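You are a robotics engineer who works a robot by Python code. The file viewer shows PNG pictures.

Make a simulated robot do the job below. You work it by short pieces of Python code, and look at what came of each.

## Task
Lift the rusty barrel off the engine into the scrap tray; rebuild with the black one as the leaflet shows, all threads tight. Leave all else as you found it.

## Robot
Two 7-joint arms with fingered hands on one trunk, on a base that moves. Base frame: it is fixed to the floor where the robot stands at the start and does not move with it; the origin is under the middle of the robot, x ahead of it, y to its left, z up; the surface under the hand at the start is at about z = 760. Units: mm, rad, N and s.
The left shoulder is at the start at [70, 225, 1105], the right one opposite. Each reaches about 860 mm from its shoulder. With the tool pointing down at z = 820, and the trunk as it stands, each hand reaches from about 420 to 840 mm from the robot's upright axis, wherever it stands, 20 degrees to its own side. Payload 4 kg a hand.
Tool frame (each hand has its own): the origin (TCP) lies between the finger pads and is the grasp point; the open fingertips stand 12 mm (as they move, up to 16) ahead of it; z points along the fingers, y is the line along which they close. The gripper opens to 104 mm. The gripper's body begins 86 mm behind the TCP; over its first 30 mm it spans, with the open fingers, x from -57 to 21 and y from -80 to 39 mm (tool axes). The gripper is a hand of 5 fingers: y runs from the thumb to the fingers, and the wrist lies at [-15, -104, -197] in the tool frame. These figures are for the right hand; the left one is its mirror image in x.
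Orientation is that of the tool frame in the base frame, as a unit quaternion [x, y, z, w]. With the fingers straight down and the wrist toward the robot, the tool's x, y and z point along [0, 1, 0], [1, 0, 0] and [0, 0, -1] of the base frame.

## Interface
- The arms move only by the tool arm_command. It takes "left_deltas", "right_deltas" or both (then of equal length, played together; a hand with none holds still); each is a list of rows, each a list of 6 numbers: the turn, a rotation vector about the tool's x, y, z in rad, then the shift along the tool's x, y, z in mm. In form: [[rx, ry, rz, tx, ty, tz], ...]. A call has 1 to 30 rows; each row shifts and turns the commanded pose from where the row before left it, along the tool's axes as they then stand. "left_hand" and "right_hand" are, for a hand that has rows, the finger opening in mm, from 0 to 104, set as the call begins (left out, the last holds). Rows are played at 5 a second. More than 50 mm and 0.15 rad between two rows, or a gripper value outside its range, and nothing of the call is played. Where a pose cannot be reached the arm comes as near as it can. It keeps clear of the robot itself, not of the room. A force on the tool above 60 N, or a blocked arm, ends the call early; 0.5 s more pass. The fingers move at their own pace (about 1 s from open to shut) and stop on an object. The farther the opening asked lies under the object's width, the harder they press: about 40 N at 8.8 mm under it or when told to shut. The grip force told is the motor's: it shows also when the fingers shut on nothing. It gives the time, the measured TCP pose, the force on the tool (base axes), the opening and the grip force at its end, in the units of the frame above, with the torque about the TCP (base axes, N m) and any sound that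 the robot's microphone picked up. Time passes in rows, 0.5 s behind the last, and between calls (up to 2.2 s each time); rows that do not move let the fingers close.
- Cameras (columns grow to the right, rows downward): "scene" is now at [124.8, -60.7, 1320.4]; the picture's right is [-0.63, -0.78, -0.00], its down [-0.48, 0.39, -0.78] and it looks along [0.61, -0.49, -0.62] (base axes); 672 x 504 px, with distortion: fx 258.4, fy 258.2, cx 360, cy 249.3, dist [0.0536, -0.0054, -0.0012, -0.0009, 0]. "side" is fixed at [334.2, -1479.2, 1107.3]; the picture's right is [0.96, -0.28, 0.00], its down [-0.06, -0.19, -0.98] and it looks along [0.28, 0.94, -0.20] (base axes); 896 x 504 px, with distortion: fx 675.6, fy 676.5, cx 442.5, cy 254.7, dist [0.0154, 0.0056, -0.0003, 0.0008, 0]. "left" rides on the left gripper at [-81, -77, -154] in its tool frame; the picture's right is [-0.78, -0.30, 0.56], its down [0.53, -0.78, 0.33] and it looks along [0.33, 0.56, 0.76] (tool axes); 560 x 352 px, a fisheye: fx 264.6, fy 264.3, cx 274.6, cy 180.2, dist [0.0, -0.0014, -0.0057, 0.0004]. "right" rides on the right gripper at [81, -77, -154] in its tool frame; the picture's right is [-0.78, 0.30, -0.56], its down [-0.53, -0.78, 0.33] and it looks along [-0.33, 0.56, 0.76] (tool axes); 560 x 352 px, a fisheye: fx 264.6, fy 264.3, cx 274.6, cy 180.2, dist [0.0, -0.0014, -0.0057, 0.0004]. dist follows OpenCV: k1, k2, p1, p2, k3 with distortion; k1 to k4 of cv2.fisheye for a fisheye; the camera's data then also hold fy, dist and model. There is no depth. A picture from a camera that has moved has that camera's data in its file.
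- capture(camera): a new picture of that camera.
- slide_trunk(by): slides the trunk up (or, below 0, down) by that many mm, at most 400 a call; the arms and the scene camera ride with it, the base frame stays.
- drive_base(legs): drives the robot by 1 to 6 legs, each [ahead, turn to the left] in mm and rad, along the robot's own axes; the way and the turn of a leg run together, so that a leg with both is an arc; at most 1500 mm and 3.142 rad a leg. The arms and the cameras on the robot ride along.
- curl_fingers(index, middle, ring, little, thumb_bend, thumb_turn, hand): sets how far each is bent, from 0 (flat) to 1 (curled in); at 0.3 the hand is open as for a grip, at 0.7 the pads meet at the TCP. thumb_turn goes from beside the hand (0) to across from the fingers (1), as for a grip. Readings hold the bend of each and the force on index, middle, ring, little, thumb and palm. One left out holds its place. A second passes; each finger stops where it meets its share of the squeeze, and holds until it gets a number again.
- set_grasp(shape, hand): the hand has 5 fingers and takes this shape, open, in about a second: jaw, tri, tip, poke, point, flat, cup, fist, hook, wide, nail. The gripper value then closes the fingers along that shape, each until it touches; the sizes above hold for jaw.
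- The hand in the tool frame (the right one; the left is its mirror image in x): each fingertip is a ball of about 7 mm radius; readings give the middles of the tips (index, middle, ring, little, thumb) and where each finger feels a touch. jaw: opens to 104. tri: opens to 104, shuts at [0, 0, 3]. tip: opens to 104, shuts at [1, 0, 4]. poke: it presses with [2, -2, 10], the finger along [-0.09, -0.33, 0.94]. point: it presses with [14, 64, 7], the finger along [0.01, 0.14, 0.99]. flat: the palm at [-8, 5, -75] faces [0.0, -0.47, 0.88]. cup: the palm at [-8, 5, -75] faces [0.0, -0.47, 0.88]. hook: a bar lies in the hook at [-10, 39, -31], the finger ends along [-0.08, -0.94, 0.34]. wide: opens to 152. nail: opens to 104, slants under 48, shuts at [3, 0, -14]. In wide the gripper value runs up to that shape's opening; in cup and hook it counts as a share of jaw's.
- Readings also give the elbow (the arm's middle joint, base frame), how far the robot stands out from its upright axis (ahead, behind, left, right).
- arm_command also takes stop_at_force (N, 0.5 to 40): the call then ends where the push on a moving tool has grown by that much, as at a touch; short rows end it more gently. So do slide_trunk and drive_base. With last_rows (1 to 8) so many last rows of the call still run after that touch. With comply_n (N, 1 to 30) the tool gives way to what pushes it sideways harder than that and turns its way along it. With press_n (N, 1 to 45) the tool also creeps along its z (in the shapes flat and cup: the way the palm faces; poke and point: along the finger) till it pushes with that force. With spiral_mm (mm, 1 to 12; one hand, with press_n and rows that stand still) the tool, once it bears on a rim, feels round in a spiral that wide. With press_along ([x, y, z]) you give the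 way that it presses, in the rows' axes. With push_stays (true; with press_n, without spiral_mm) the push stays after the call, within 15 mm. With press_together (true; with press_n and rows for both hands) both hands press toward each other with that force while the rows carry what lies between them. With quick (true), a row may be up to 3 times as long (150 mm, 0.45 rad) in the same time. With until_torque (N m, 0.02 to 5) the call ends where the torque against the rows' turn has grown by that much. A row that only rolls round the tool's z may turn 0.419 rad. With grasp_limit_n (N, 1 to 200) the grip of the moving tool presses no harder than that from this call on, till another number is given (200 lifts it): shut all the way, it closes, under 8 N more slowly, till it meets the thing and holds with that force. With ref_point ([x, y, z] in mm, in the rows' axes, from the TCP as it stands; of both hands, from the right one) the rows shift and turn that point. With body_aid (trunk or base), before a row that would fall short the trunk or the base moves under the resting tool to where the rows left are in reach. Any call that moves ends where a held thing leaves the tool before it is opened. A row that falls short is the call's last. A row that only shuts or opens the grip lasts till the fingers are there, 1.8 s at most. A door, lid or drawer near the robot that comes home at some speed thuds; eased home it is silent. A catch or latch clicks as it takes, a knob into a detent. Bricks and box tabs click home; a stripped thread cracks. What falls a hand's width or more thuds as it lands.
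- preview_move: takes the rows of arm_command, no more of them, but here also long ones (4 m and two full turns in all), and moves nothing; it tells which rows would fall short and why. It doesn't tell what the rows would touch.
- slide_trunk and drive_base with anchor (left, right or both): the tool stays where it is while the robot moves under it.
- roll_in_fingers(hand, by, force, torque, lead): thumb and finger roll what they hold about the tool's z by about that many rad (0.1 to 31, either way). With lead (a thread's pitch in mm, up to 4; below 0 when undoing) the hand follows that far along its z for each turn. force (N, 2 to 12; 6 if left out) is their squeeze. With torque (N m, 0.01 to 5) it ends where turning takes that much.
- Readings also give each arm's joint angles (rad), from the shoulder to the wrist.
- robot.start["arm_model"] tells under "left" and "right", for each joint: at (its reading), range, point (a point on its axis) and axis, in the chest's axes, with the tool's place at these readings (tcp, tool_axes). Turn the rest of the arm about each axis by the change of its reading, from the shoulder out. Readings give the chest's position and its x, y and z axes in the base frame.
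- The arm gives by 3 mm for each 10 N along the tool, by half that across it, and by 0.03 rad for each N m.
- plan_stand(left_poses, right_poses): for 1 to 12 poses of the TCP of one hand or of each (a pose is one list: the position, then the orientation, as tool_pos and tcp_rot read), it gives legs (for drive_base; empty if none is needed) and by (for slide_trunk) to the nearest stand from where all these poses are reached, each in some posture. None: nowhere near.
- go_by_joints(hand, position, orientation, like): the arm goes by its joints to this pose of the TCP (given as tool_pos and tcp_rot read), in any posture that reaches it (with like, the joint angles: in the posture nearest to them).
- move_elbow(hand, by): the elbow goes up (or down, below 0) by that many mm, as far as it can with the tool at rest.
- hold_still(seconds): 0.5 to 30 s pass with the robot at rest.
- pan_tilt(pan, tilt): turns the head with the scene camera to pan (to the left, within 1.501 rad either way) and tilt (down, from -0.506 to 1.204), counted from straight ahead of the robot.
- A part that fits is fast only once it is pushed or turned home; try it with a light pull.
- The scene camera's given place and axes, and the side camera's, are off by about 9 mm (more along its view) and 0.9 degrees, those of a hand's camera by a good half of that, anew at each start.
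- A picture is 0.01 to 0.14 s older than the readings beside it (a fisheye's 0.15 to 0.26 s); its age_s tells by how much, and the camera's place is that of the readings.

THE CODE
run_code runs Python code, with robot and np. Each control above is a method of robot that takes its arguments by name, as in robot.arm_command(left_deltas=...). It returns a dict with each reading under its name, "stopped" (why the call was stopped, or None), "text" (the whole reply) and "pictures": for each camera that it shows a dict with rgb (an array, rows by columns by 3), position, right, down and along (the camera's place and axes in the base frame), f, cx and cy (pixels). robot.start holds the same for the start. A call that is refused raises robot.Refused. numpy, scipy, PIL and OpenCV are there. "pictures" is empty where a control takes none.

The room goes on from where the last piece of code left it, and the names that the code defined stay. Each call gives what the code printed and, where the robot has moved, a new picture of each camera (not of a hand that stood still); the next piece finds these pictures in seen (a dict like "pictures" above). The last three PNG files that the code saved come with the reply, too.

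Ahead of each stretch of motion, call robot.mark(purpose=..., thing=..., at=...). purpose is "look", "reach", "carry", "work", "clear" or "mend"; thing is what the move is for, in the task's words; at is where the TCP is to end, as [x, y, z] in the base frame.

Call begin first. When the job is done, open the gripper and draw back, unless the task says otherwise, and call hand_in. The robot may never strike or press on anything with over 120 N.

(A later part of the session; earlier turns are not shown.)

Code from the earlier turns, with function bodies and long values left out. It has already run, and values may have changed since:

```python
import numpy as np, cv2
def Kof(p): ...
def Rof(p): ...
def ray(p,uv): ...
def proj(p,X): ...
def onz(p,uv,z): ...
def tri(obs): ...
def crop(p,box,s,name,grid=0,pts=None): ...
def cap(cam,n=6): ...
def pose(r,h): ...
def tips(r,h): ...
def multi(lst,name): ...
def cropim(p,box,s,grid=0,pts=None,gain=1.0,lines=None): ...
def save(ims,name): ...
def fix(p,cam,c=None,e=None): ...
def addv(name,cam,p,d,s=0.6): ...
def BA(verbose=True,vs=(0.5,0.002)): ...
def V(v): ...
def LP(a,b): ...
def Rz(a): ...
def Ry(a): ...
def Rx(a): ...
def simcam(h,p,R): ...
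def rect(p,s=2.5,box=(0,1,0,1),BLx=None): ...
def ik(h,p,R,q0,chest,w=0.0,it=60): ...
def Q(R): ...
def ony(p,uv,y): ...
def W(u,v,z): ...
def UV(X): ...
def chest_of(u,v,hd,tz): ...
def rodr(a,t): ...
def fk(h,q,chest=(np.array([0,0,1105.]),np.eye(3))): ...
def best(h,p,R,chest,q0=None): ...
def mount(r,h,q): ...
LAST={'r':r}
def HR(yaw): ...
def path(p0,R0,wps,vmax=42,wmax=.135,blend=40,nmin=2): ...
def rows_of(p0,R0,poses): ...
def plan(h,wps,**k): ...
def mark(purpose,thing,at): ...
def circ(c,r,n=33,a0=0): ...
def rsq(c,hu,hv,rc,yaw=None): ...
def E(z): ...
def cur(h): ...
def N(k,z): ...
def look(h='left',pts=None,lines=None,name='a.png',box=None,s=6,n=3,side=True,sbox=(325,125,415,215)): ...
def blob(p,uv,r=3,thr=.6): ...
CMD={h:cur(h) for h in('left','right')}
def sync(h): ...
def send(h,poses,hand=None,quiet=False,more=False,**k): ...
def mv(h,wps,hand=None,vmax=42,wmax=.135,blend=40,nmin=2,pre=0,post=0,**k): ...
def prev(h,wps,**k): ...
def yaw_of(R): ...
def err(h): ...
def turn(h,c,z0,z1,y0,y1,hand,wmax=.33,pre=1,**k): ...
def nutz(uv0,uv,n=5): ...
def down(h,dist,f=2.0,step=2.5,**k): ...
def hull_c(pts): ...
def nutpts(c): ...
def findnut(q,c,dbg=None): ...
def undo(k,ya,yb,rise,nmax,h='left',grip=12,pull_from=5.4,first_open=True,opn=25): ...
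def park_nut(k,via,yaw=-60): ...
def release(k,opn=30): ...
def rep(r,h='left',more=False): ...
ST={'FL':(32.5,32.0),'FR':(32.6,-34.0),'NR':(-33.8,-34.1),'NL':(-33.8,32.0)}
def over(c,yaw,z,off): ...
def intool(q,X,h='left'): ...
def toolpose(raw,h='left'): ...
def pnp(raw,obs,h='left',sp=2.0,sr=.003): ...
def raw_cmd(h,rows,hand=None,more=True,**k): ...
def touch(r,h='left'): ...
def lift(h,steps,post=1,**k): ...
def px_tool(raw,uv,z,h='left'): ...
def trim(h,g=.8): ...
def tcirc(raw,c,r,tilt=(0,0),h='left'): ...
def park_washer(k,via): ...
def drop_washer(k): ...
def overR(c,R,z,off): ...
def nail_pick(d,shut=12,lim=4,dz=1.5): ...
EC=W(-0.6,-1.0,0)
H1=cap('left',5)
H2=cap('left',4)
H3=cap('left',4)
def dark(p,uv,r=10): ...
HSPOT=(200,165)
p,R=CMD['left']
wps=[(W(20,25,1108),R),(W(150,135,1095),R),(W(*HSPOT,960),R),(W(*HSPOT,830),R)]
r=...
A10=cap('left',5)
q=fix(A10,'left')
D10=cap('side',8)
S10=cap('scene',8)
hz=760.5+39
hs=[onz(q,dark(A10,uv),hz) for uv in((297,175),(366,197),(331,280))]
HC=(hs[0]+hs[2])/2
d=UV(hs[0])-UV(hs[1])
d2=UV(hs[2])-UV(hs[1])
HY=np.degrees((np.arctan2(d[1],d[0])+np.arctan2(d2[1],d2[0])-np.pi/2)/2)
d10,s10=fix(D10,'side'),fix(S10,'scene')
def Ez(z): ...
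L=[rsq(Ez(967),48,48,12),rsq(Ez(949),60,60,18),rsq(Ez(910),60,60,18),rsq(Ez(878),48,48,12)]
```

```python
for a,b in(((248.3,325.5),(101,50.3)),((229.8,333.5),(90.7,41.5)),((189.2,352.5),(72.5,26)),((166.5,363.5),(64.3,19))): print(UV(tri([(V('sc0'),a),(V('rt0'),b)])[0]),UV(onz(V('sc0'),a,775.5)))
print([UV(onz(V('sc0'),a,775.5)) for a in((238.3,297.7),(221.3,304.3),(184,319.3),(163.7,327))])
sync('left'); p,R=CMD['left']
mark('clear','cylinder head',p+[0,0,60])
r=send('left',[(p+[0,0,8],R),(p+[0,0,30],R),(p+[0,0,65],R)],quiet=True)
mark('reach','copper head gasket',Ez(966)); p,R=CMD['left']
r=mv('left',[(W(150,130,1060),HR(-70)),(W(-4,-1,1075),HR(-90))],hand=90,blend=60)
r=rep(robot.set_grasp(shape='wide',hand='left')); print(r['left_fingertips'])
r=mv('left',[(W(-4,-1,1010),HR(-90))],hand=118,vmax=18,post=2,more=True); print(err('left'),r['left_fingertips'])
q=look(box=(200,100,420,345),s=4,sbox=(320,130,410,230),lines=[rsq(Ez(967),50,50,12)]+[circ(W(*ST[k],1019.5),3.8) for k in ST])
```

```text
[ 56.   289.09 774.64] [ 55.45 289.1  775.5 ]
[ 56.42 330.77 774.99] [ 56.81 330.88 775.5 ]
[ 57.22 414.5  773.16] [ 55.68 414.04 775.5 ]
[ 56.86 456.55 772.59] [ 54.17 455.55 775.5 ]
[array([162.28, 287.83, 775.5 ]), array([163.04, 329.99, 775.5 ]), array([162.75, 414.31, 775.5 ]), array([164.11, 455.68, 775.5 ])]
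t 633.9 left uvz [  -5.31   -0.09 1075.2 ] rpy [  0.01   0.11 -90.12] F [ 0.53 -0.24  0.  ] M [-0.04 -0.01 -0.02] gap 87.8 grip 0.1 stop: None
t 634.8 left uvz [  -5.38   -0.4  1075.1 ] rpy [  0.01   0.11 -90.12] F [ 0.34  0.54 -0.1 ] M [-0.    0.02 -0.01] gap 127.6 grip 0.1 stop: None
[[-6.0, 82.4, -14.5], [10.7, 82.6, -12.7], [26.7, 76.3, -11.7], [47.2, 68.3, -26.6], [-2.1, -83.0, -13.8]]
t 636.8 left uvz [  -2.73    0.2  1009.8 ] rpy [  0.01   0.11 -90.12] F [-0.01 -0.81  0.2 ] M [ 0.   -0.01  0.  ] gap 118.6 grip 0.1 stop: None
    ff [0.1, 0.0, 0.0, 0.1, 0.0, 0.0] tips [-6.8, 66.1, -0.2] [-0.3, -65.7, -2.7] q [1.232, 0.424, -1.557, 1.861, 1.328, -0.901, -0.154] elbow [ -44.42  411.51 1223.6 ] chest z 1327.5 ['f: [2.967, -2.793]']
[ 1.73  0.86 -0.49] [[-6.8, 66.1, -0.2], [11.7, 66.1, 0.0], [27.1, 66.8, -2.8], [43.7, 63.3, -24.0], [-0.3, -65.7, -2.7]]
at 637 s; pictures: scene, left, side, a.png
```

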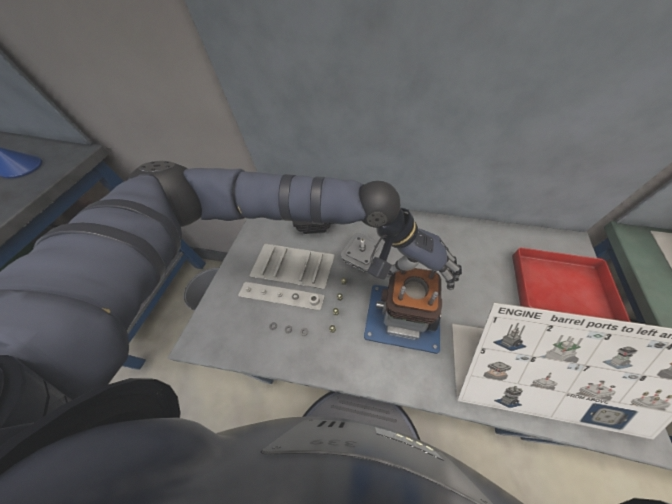

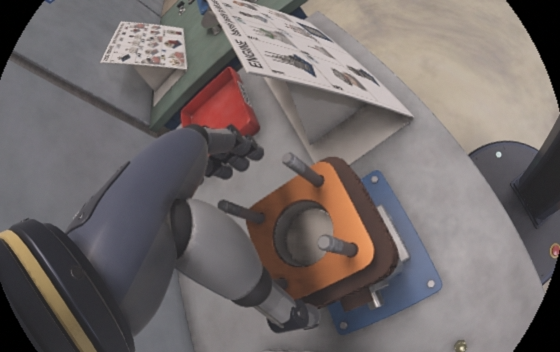

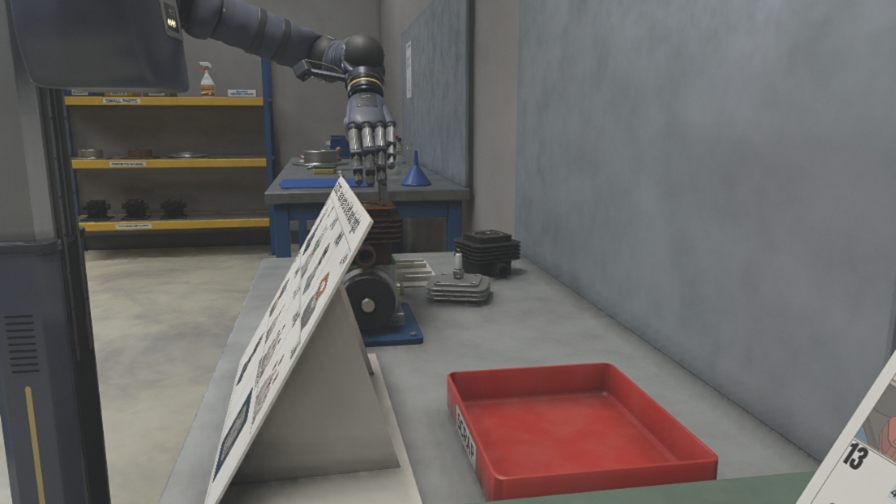

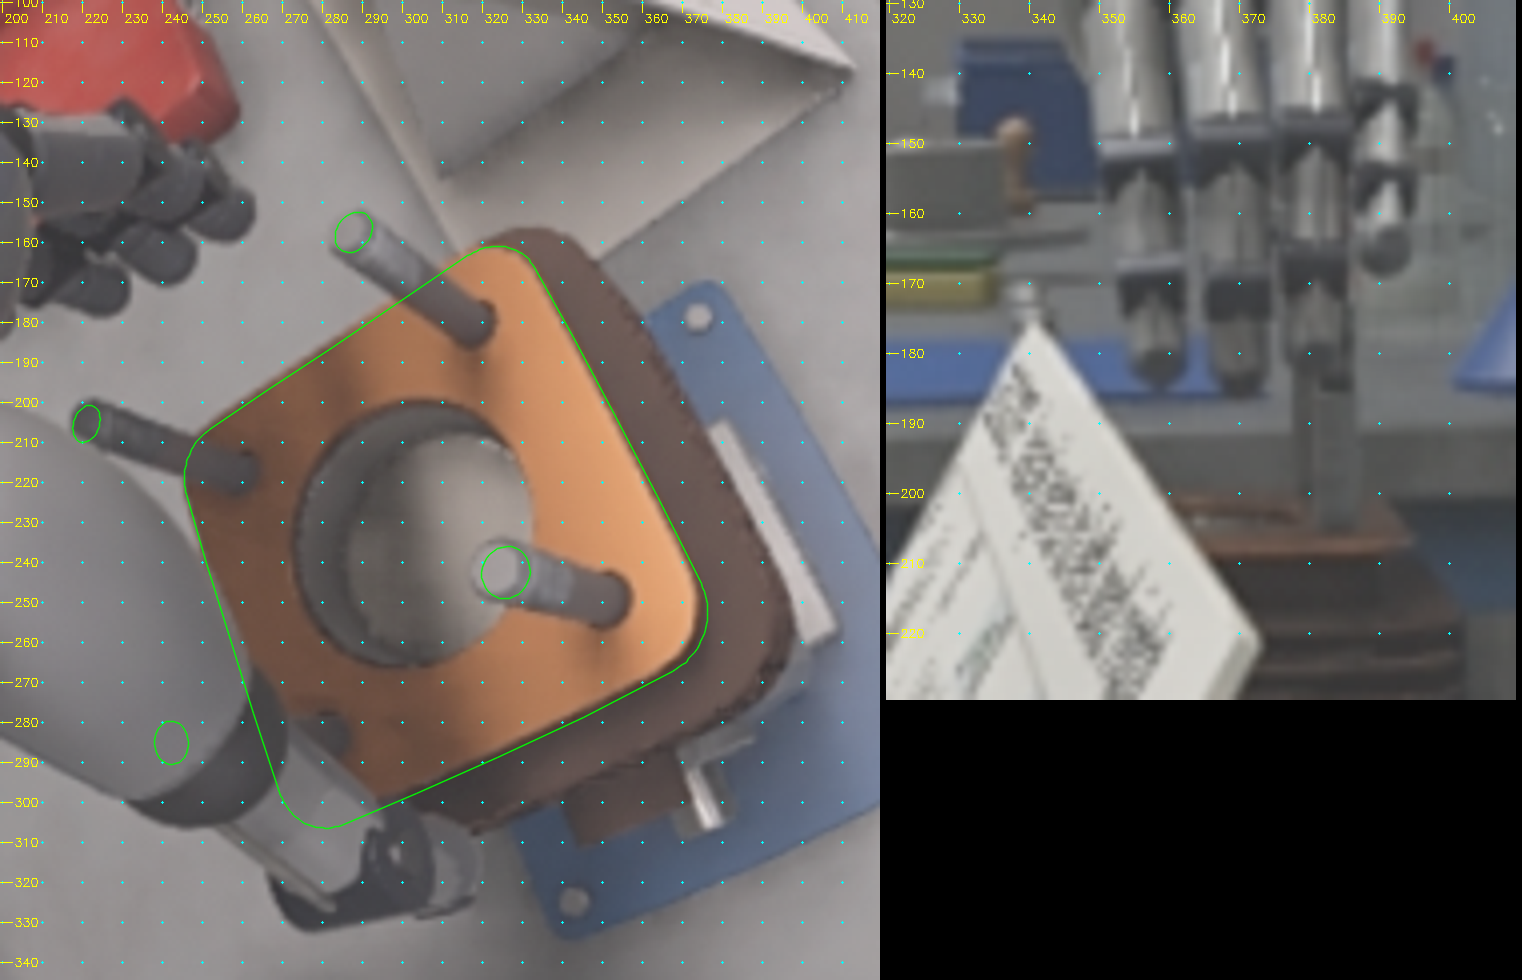

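```python
trim('left',.8)
r=mv('left',[(W(-4,-.8,967.5),HR(-90))],vmax=10,stop_at_force=4); print(err('left'))
assert not r['stopped']
r=send('left',[CMD['left']]*2,80,grasp_limit_n=12,more=True); print(touch(r),r['left_fingertips'])
mark('carry','copper head gasket',W(106,435,778))
r=lift('left',[2,3,3,4],post=2,stop_at_force=6,more=True); print(touch(r))
q=look(box=(180,100,400,345),s=3,sbox=(320,150,410,230))
```

```text
t 639.1 left uvz [ -5.41  -1.   967.4 ] rpy [  0.01   0.11 -90.01] F [0.89 0.1  0.4 ] M [-0.    0.02 -0.05] gap 118.2 grip 0.0 stop: None
[-1.07 -0.09 -0.08]
t 640.4 left uvz [ -4.98  -2.16 967.4 ] rpy [ -0.11   0.12 -90.01] F [ 2.17 -1.47  2.6 ] M [0.04 0.09 0.04] gap 92.1 grip 11.9 stop: None
    ff [0.0, 0.0, 0.1, 1.9, 0.1, 0.1] tips [-5.7, 51.1, 3.5] [0.6, -56.8, 3.1] q [1.159, 0.408, -1.592, 1.806, 1.271, -0.845, -0.185] elbow [ -49.83  405.88 1200.7 ] chest z 1325.5 ['f: [2.967, -2.793]']
['left_touch: [-, -, -, [41.4, 33.8, -50.1], -]'] [[-5.7, 51.1, 3.5], [11.1, 52.2, 3.8], [27.4, 52.1, -0.9], [43.9, 53.8, -17.6], [0.6, -56.8, 3.1]]
t 641.3 left uvz [ -4.38  -5.82 979.1 ] rpy [  0.28   0.9  -89.89] F [ 3.13 -5.59 24.6 ] M [1.3  0.14 0.11] gap 81.3 grip 11.9 stop: stopped in row 2 (left hand): the force on the tool changed by as much as was asked; the commanded pose now li
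    ff [1.0, 0.4, 0.0, 0.0, 2.5, 0.0] tips [-6.5, 40.8, 5.0] [0.9, -35.5, 5.0] q [1.182, 0.398, -1.585, 1.812, 1.279, -0.873, -0.168] elbow [ -46.67  399.99 1208.6 ] chest z 1324.6 ['f: [2.967, -2.793]']
['left_touch: [[-0.6, 45.9, 11.5], -, -, -, [-2.4, -40.6, 13.1]]']
at 641 s; pictures: scene, left, side, a.png
```

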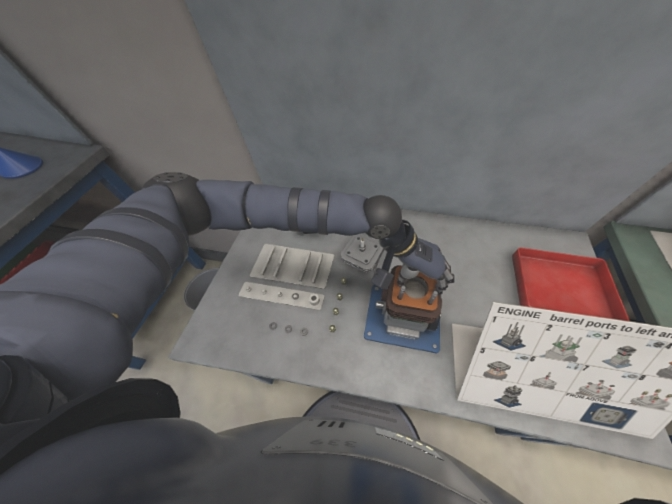

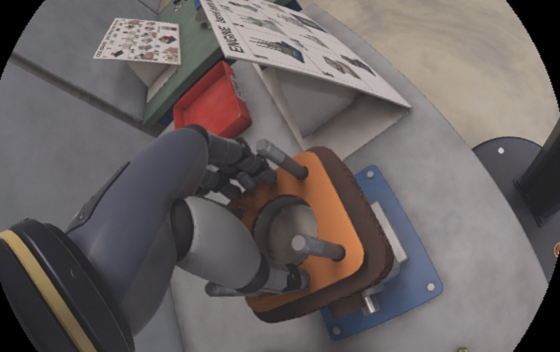

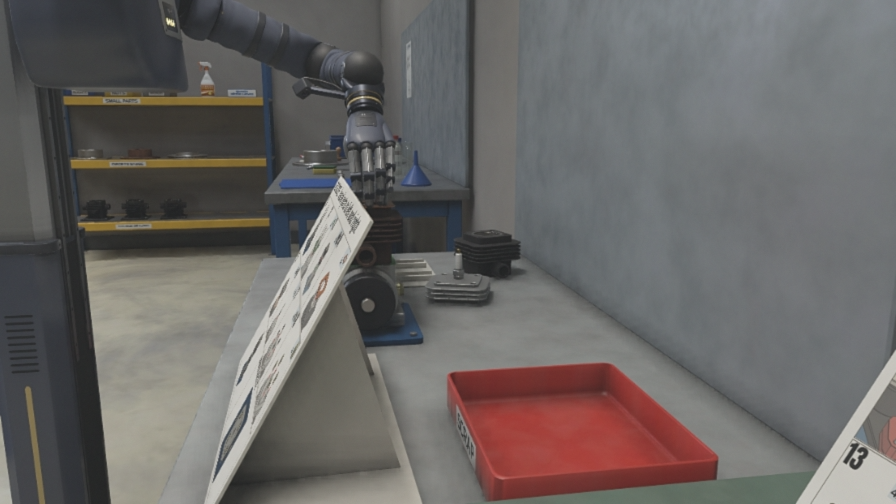

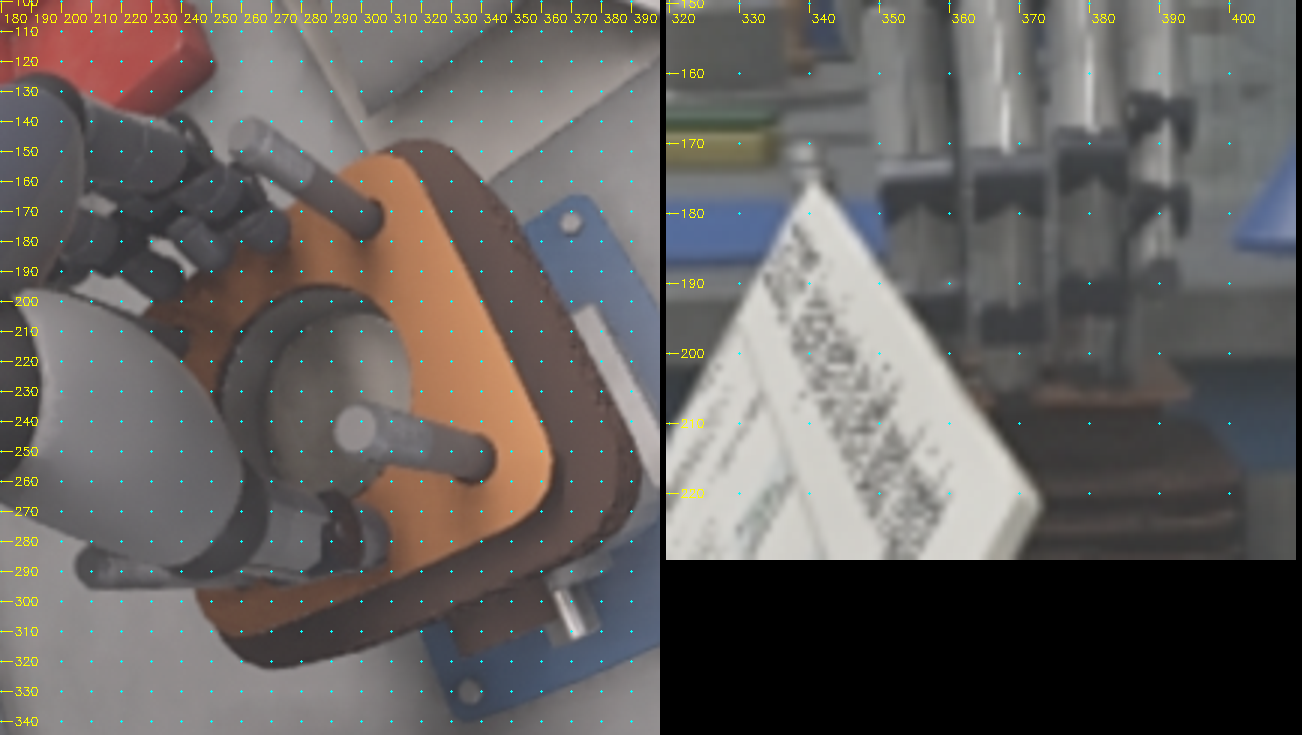

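```python
mark('mend','copper head gasket',W(7,-1,966))
p,R=CMD['left']
r=send('left',[(p+[0,0,2],R),(p+[0,0,3],R),(p+[0,0,3],R)],118,more=True)
trim('left')
r=mv('left',[(W(7,-1,976),HR(-90)),(W(7,-1,966),HR(-90))],vmax=6,blend=6,post=2,stop_at_force=4,more=True); print(err('left'))
q=look(box=(180,100,400,345),s=3,sbox=(320,150,410,230),lines=[rsq(Ez(967),49,49,12)])
```

```text
t 642.4 left uvz [ -6.37   0.4  972.  ] rpy [  0.     0.   -90.01] F [ 0.75 -0.42 -0.1 ] M [ 0.01 -0.01  0.02] gap 118.7 grip 0.0 stop: None
    ff [0.1, 0.0, 0.0, 0.0, 0.1, 0.0] tips [-6.5, 66.2, -0.8] [-0.2, -66.1, -1.9] q [1.164, 0.415, -1.588, 1.817, 1.274, -0.853, -0.182] elbow [ -50.24  406.84 1204.5 ] chest z 1325.7 ['f: [2.967, -2.793]']
t 644.1 left uvz [  8.05   0.08 963.4 ] rpy [ -0.39  -0.78 -90.01] F [ 0.29  0.13 -1.  ] M [ 0.02  0.   -0.01] gap 118.7 grip 0.0 stop: None
    ff [0.0, 0.0, 0.1, 0.0, 0.0, 0.0] tips [-6.5, 66.2, -0.8] [-0.2, -66.1, -1.9] q [1.147, 0.412, -1.58, 1.759, 1.318, -0.826, -0.26] elbow [ -52.38  406.2  1199.8 ] chest z 1325.7 ['of: [2.793, -1.92]']
[ 0.8   1.24 -2.08]
at 644 s; pictures: scene, left, side, a.png
```

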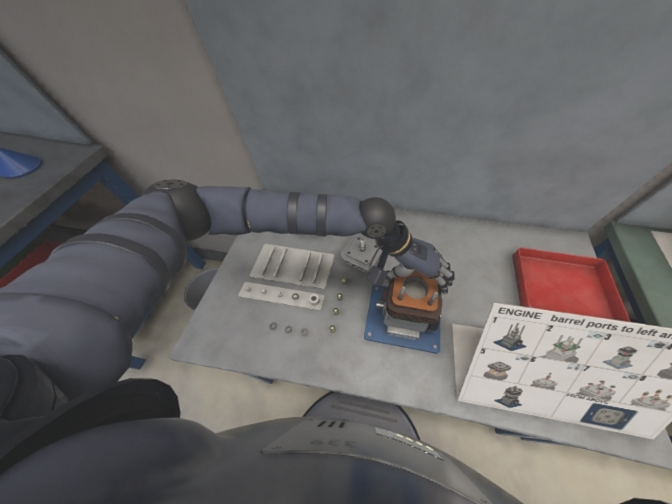

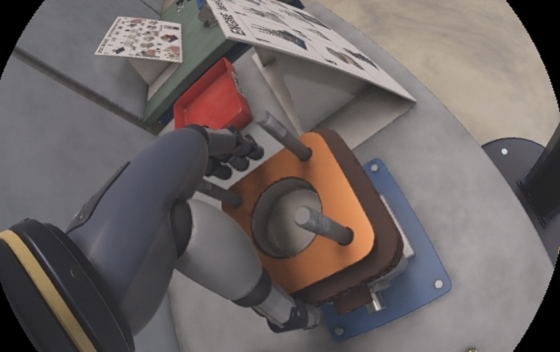

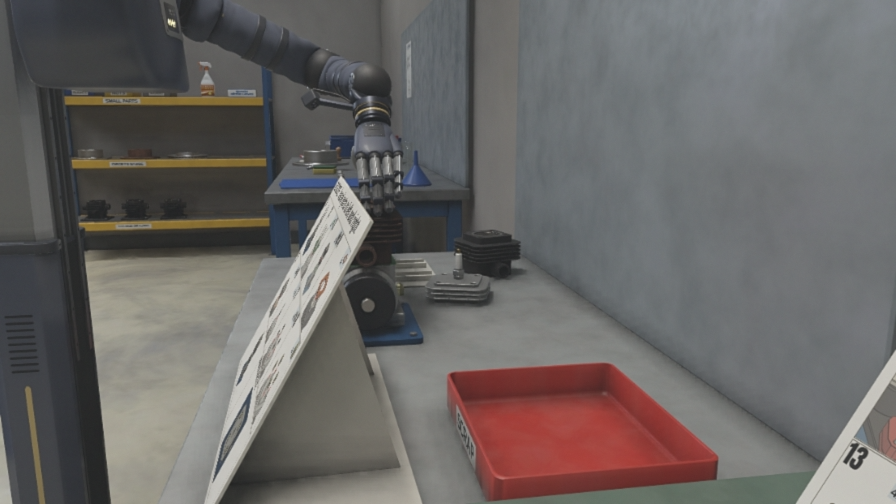

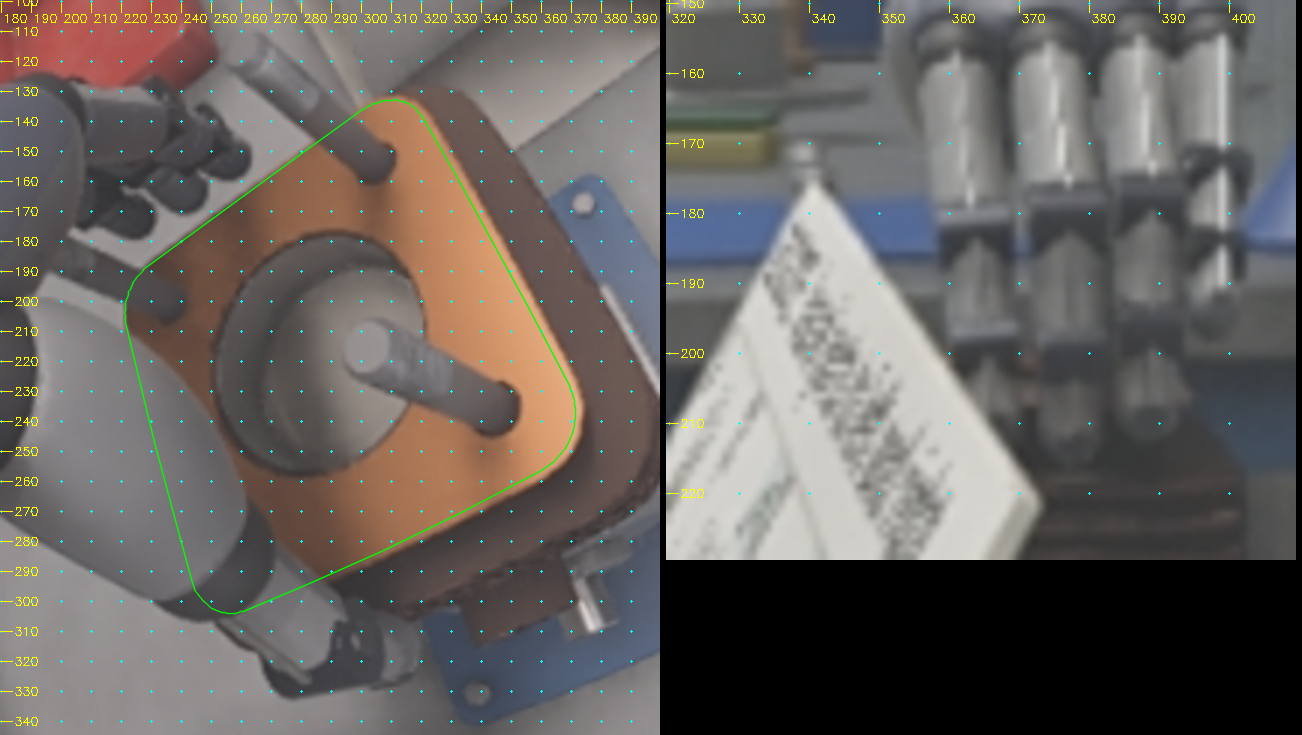

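```python
sync('left'); tg=(W(7,-1,965.5),HR(-90))
mark('reach','copper head gasket',tg[0])
r=send('left',[tg]*7,86,grasp_limit_n=12,more=True); print(touch(r),r['left_fingertips'])
q=look(box=(180,100,400,345),s=3,sbox=(320,150,410,230))
```

```text
t 645.6 left uvz [  6.22  -2.54 972.5 ] rpy [  0.8   -0.16 -90.01] F [-1.2   1.78 12.5 ] M [ 0.06 -0.06 -0.03] gap 96.1 grip 12.2 stop: None
    ff [6.1, 1.4, 0.0, 0.0, 0.0, 0.0] tips [-6.2, 52.4, 4.6] [0.1, -56.5, 3.0] q [1.166, 0.401, -1.578, 1.773, 1.295, -0.848, -0.223] elbow [ -47.28  402.84 1201.3 ] chest z 1324.1 ['of: [2.793, -1.92]']
['left_touch: [[-6.4, 50.1, 4.5], [10.6, 50.4, 5.6], -, -, -]'] [[-6.2, 52.4, 4.6], [10.9, 53.1, 4.3], [27.9, 53.0, -0.6], [43.1, 47.5, -14.4], [0.1, -56.5, 3.0]]
at 646 s; pictures: scene, left, side, a.png
```

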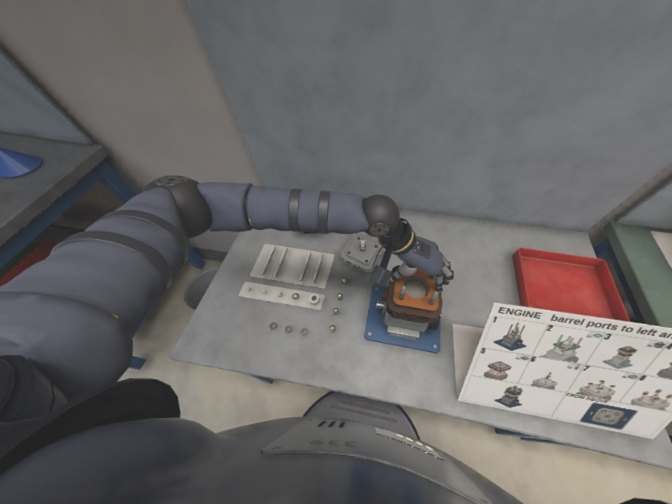

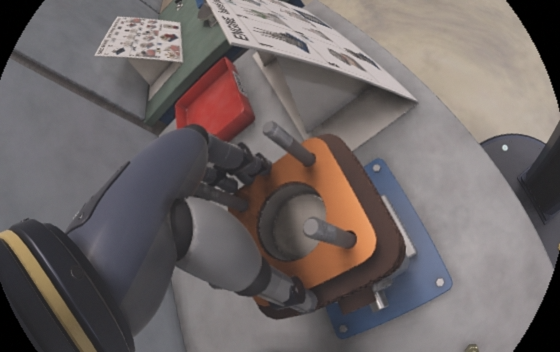

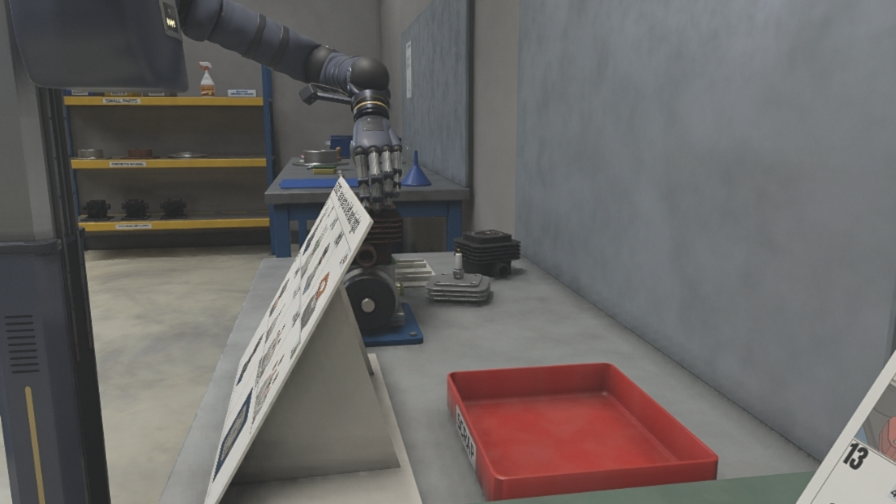

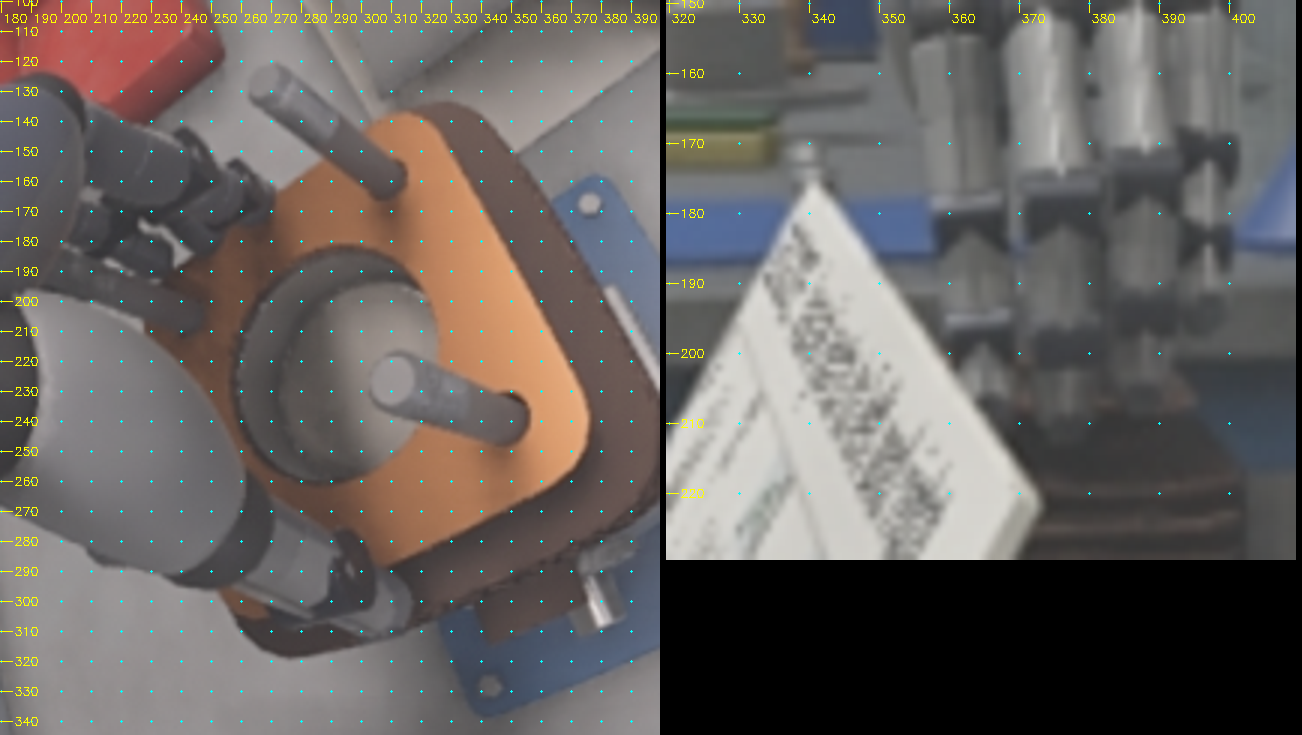

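```python
r=LAST['r']; rep(r,'left',True); print(touch(r)); print(r['left_fingertips'])
q=fix(cap('left',4),'left'); d=fix(cap('side',6),'side'); s=fix(cap('scene',4),'scene')
T=tips(r,'left')
for t in T: print(UV(t))
save([cropim(q,(130,60,460,352),4,20,proj(q,T),1.3)],'a.png')
save([cropim(d,(310,130,430,240),9,10,proj(d,T),1.3)],'b.png')
save([cropim(s,(0,0,672,504),2,0,proj(s,T),1.2)],'c.png')
```

```text
t 645.6 left uvz [  6.22  -2.54 972.5 ] rpy [  0.8   -0.16 -90.01] F [-1.2   1.78 12.5 ] M [ 0.06 -0.06 -0.03] gap 96.1 grip 12.2 stop: None
    ff [6.1, 1.4, 0.0, 0.0, 0.0, 0.0] tips [-6.2, 52.4, 4.6] [0.1, -56.5, 3.0] q [1.166, 0.401, -1.578, 1.773, 1.295, -0.848, -0.223] elbow [ -47.28  402.84 1201.3 ] chest z 1324.1 ['of: [2.793, -1.92]']
['left_touch: [[-6.4, 50.1, 4.5], [10.6, 50.4, 5.6], -, -, -]']
[[-6.2, 52.4, 4.6], [10.9, 53.1, 4.3], [27.9, 53.0, -0.6], [43.1, 47.5, -14.4], [0.1, -56.5, 3.0]]
[  0.08 -54.94 967.88]
[ 17.17 -55.64 968.42]
[ 34.1  -55.54 973.56]
[ 49.11 -50.02 987.56]
[  6.38  53.96 969.43]
at 646 s; pictures: a.png, b.png, c.png
```

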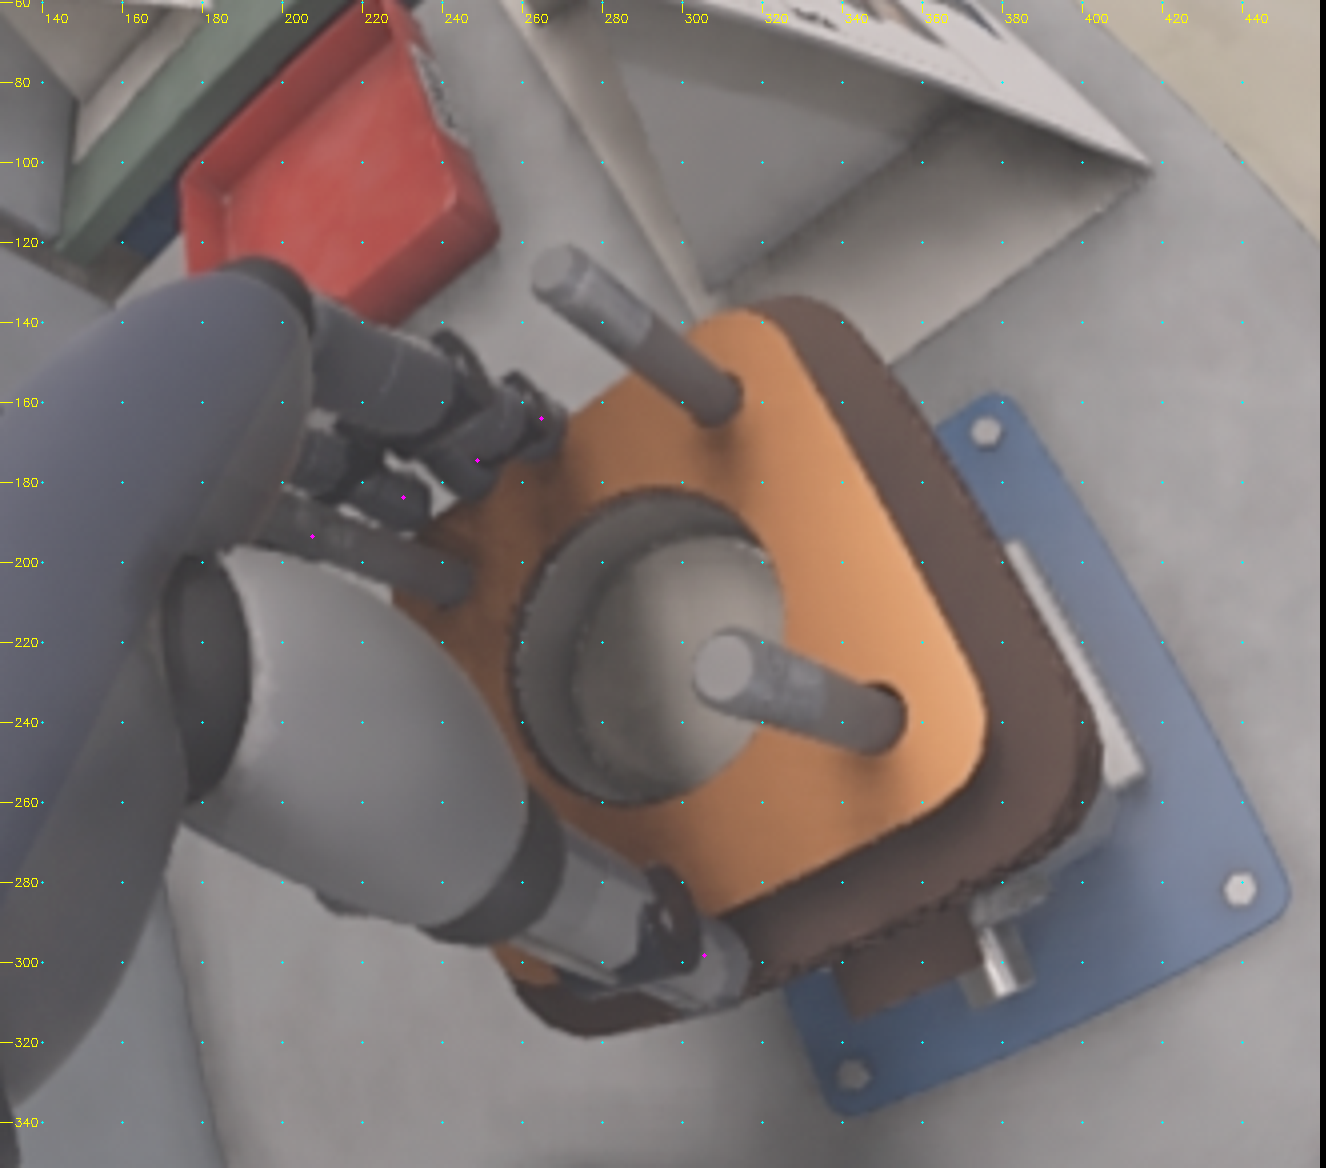

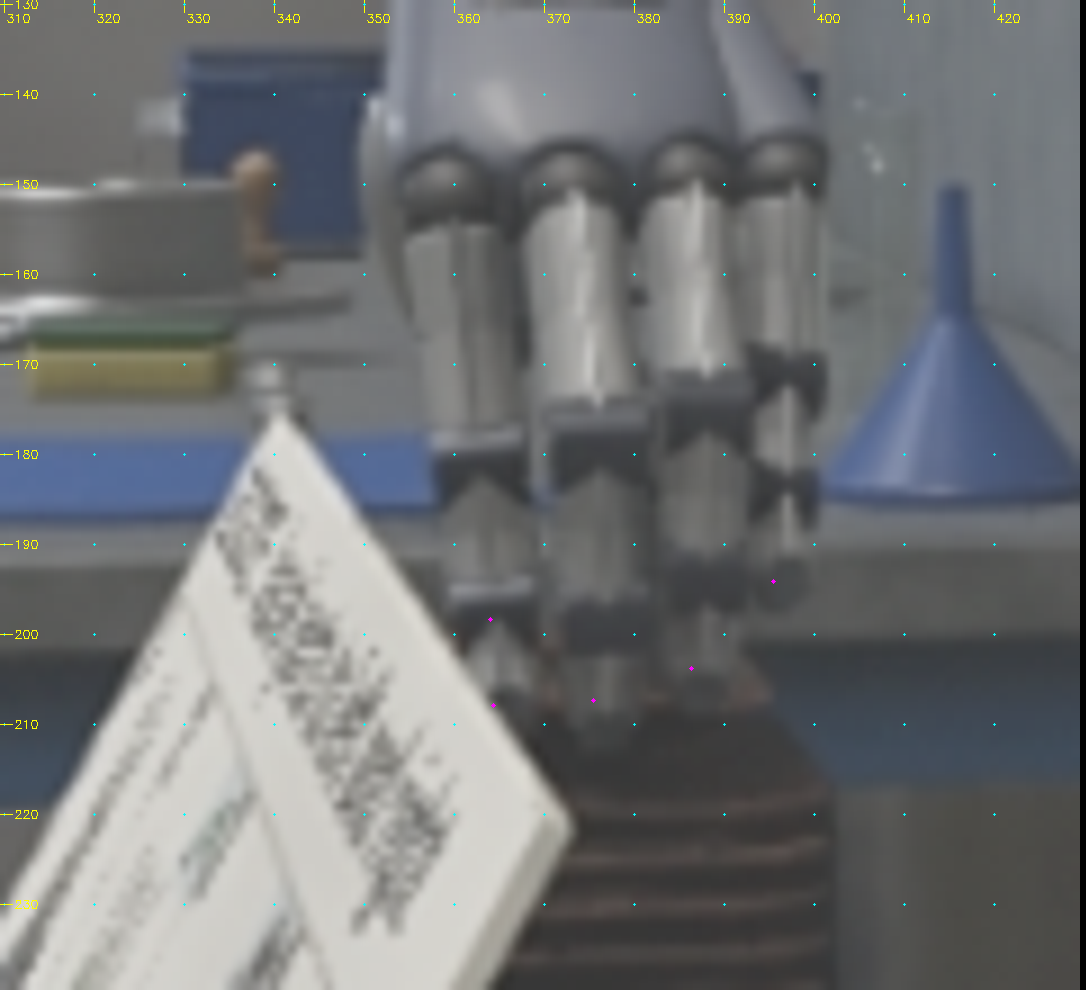

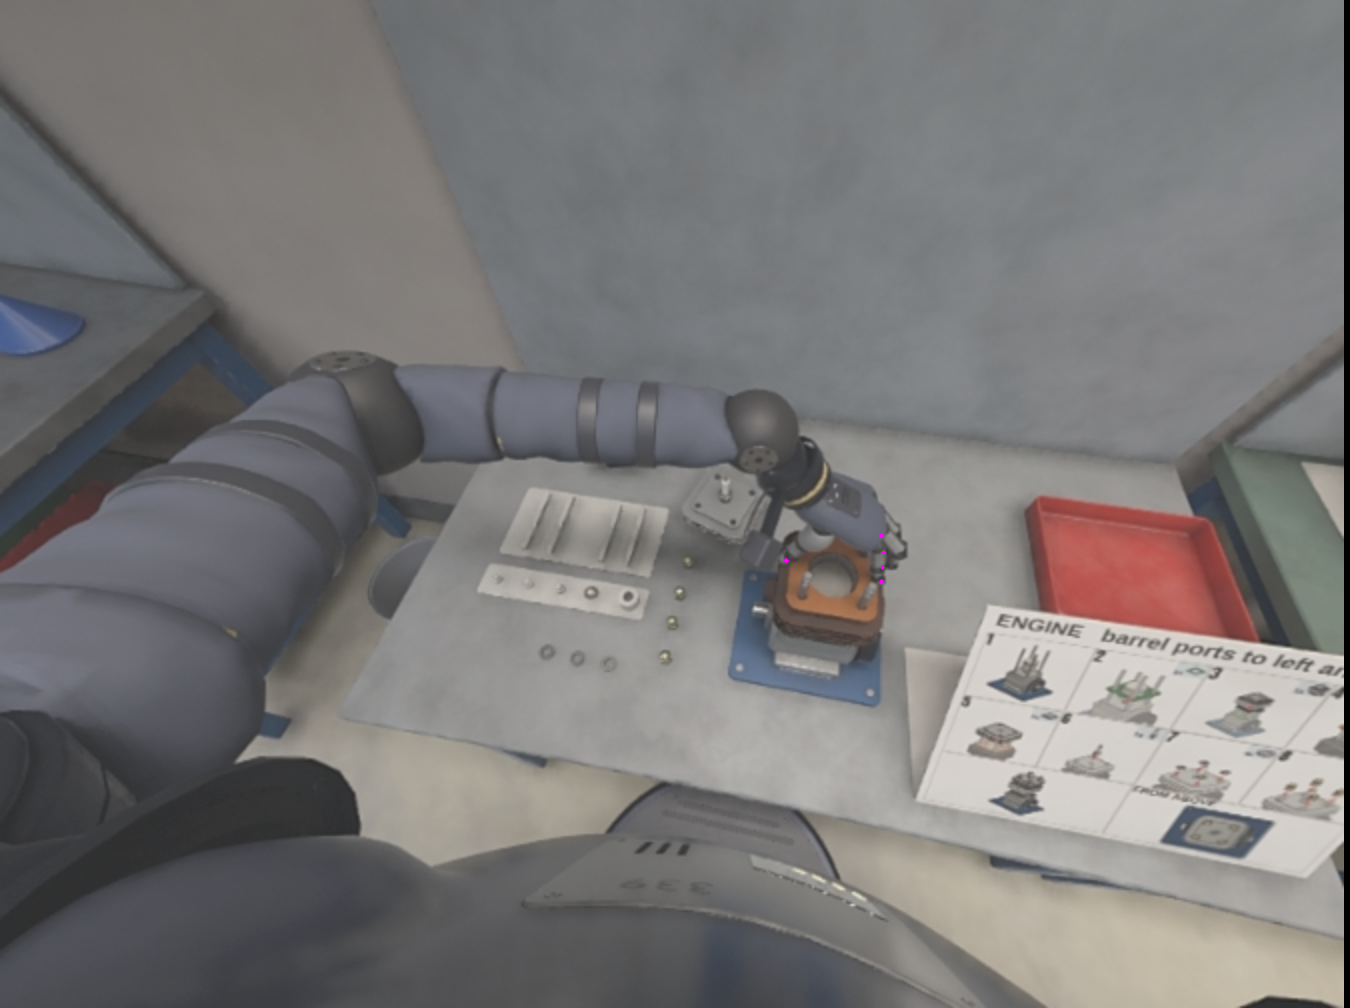

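```python
r=robot.hold_still(seconds=0.5); rep(r,'left',True); print(r['text'])
print(UV(CMD['left'][0]))
```

```text
t 646.1 left uvz [  6.32  -2.53 972.2 ] rpy [  0.67  -0.38 -90.13] F [-0.24  2.19 11.2 ] M [-0.03 -0.08 -0.05] gap 96.1 grip 12.0 stop: None
    ff [6.2, 1.5, 0.1, 0.0, 0.0, 0.0] tips [-6.2, 52.4, 4.6] [0.4, -56.7, 3.1] q [1.164, 0.403, -1.578, 1.773, 1.295, -0.845, -0.227] elbow [ -47.69  403.8  1201.1 ] chest z 1324.1 []
time_s: 646.1
left_tool_pos: [526.7, -393.8, 972.2]
left_tcp_rot: [0.998, -0.056, 0.006, 0.003]
left_ft_force: [0.0, 2.2, 11.2]
left_mean force: [-0.28, 2.53, 11.67]
left_moment: [-0.04, -0.08, -0.05]
left_finger_gap: 96.1
left_gripper_force: 12.0
left_shape: wide
left_bend: [0.34, 0.35, 0.35, 0.41, 0.32, 0.98]
left_finger forces: [6.2, 1.5, 0.1, 0.0, 0.0, 0.0]
left_fingertips: [[-6.2, 52.4, 4.6], [10.9, 53.1, 4.3], [28.4, 53.7, -0.3], [43.1, 47.5, -14.4], [0.4, -56.7, 3.1]]
left_touch: [[-6.2, 50.3, 4.2], [11.7, 49.6, 5.2], -, -, -]
left_joint angles: [1.164, 0.403, -1.578, 1.773, 1.295, -0.845, -0.227]
left_elbow: [517.6, 16.0, 1201.1]
right_tool_pos: [376.6, -798.0, 1307.9]
right_tcp_rot: [0.749, 0.663, 0.0, 0.0]
right_ft_force: [-0.3, -0.2, -0.1]
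right_mean force: [0.22, -0.03, 0.26]
right_moment: [0.01, 0.0, 0.0]
right_finger_gap: 103.6
right_gripper_force: 0.2
right_shape: jaw
right_bend: [0.3, 0.3, 0.3, 0.3, 0.3, 0.97]
right_finger forces: [0.0, 0.0, 0.0, 0.0, 0.0, 0.0]
right_fingertips: [[6.7, 58.3, 2.3], [-10.6, 58.7, 3.5], [-28.5, 58.6, 0.2], [-43.4, 57.3, -19.0], [0.3, -58.2, 1.7]]
right_joint angles: [-0.145, 1.234, 1.175, 2.07, 1.527, -1.993, 0.204]
right_elbow: [119.6, -819.7, 1233.0]
trunk travel left (down, up): [-821.0, 119.0]
robot x, y, heading: [122.7, -270.4, -0.122]
stands out: [479.0, 270.0, 394.0, 604.0]
chest position: [120.8, -274.9, 1324.1]
chest axes: [[0.9925, -0.122, 0.001], [0.122, 0.9925, -0.0005], [-0.0009, 0.0006, 1.0]]
head pan, tilt: [0.201, 0.998]
[  7.   -1.  965.5]
at 646 s; pictures: scene, side
```

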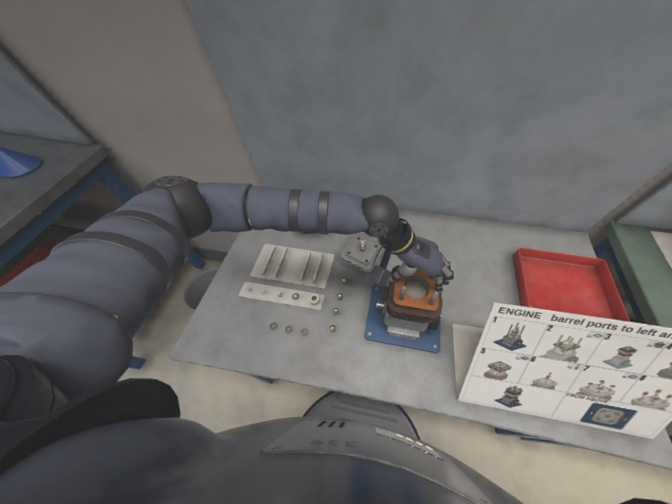

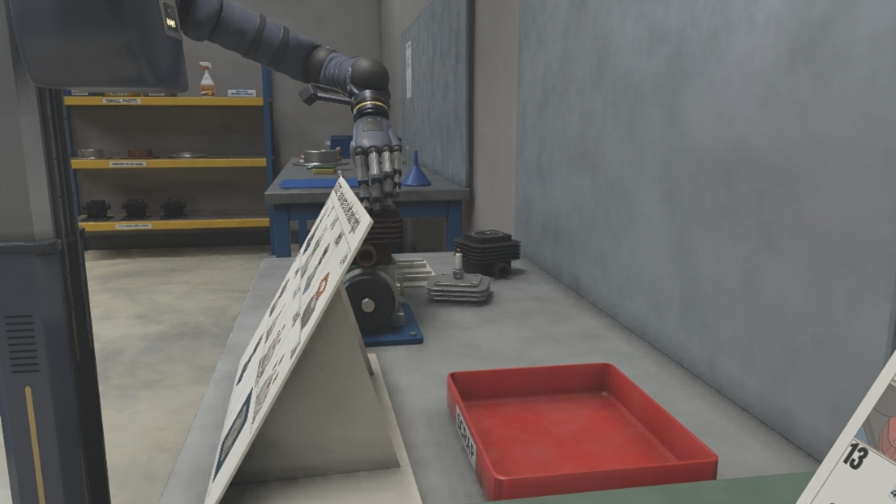

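```python
q=fix(cap('left',4),'left')
p,R=cur('left'); print(UV(p))
def toolx(q,uv,x):
    o=q['position']; d=ray(q,uv); d=d[1] if isinstance(d,tuple) else d
    ot=R.T@(o-p); dt=R.T@np.ravel(d); return ot+dt*(x-ot[0])/dt[0]
for nm,uv in dict(cmc=(178,222),meta=(220,245),mcp=(258,280),ip=(293,288),tip=(305,298)).items():
    print(nm,[toolx(q,uv,x) for x in (-5,0,5)])
for k,v in ST.items(): print(k,v,R.T@(np.r_[v[:2],1019.5]-p),proj(q,np.r_[v[:2],1019.5]))
L=[np.array([np.r_[v[:2],z] for z in (967,1019.5)]) for v in ST.values()]
save([cropim(q,(130,100,420,352),4,20,None,1.3,[proj(q,l) for l in L])],'a.png')
```

```text
[  6.91  -2.14 971.71]
cmc [array([ -5.  , -23.02, -90.04]), array([  0.  , -19.34, -85.83]), array([  5.  , -15.67, -81.62])]
meta [array([ -5.  , -29.43, -67.86]), array([  0.  , -26.19, -62.1 ]), array([  5.  , -22.96, -56.35])]
mcp [array([ -5.  , -45.39, -47.29]), array([  0.  , -43.26, -40.11]), array([  5.  , -41.14, -32.93])]
ip [array([ -5.  , -50.  , -16.62]), array([  0.  , -48.2 ,  -7.32]), array([  5.  , -46.39,   1.99])]
tip [array([ -5.  , -56.88,  -6.79]), array([  0.  , -55.55,   3.19]), array([  5.  , -54.22,  13.18])]
FL (32.5, 32.0) [-538.35 -367.65  -56.4 ] [-18.3  173.91]
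FR (32.6, -34.0) [-530.93 -302.07  -55.95] [-28.75 203.5 ]
NR (-33.8, -34.1) [-596.91 -294.6   -56.72] [-27.78 225.27]
NL (-33.8, 32.0) [-604.24 -360.29  -57.17] [-19.74 196.64]
at 646 s; pictures: a.png
```

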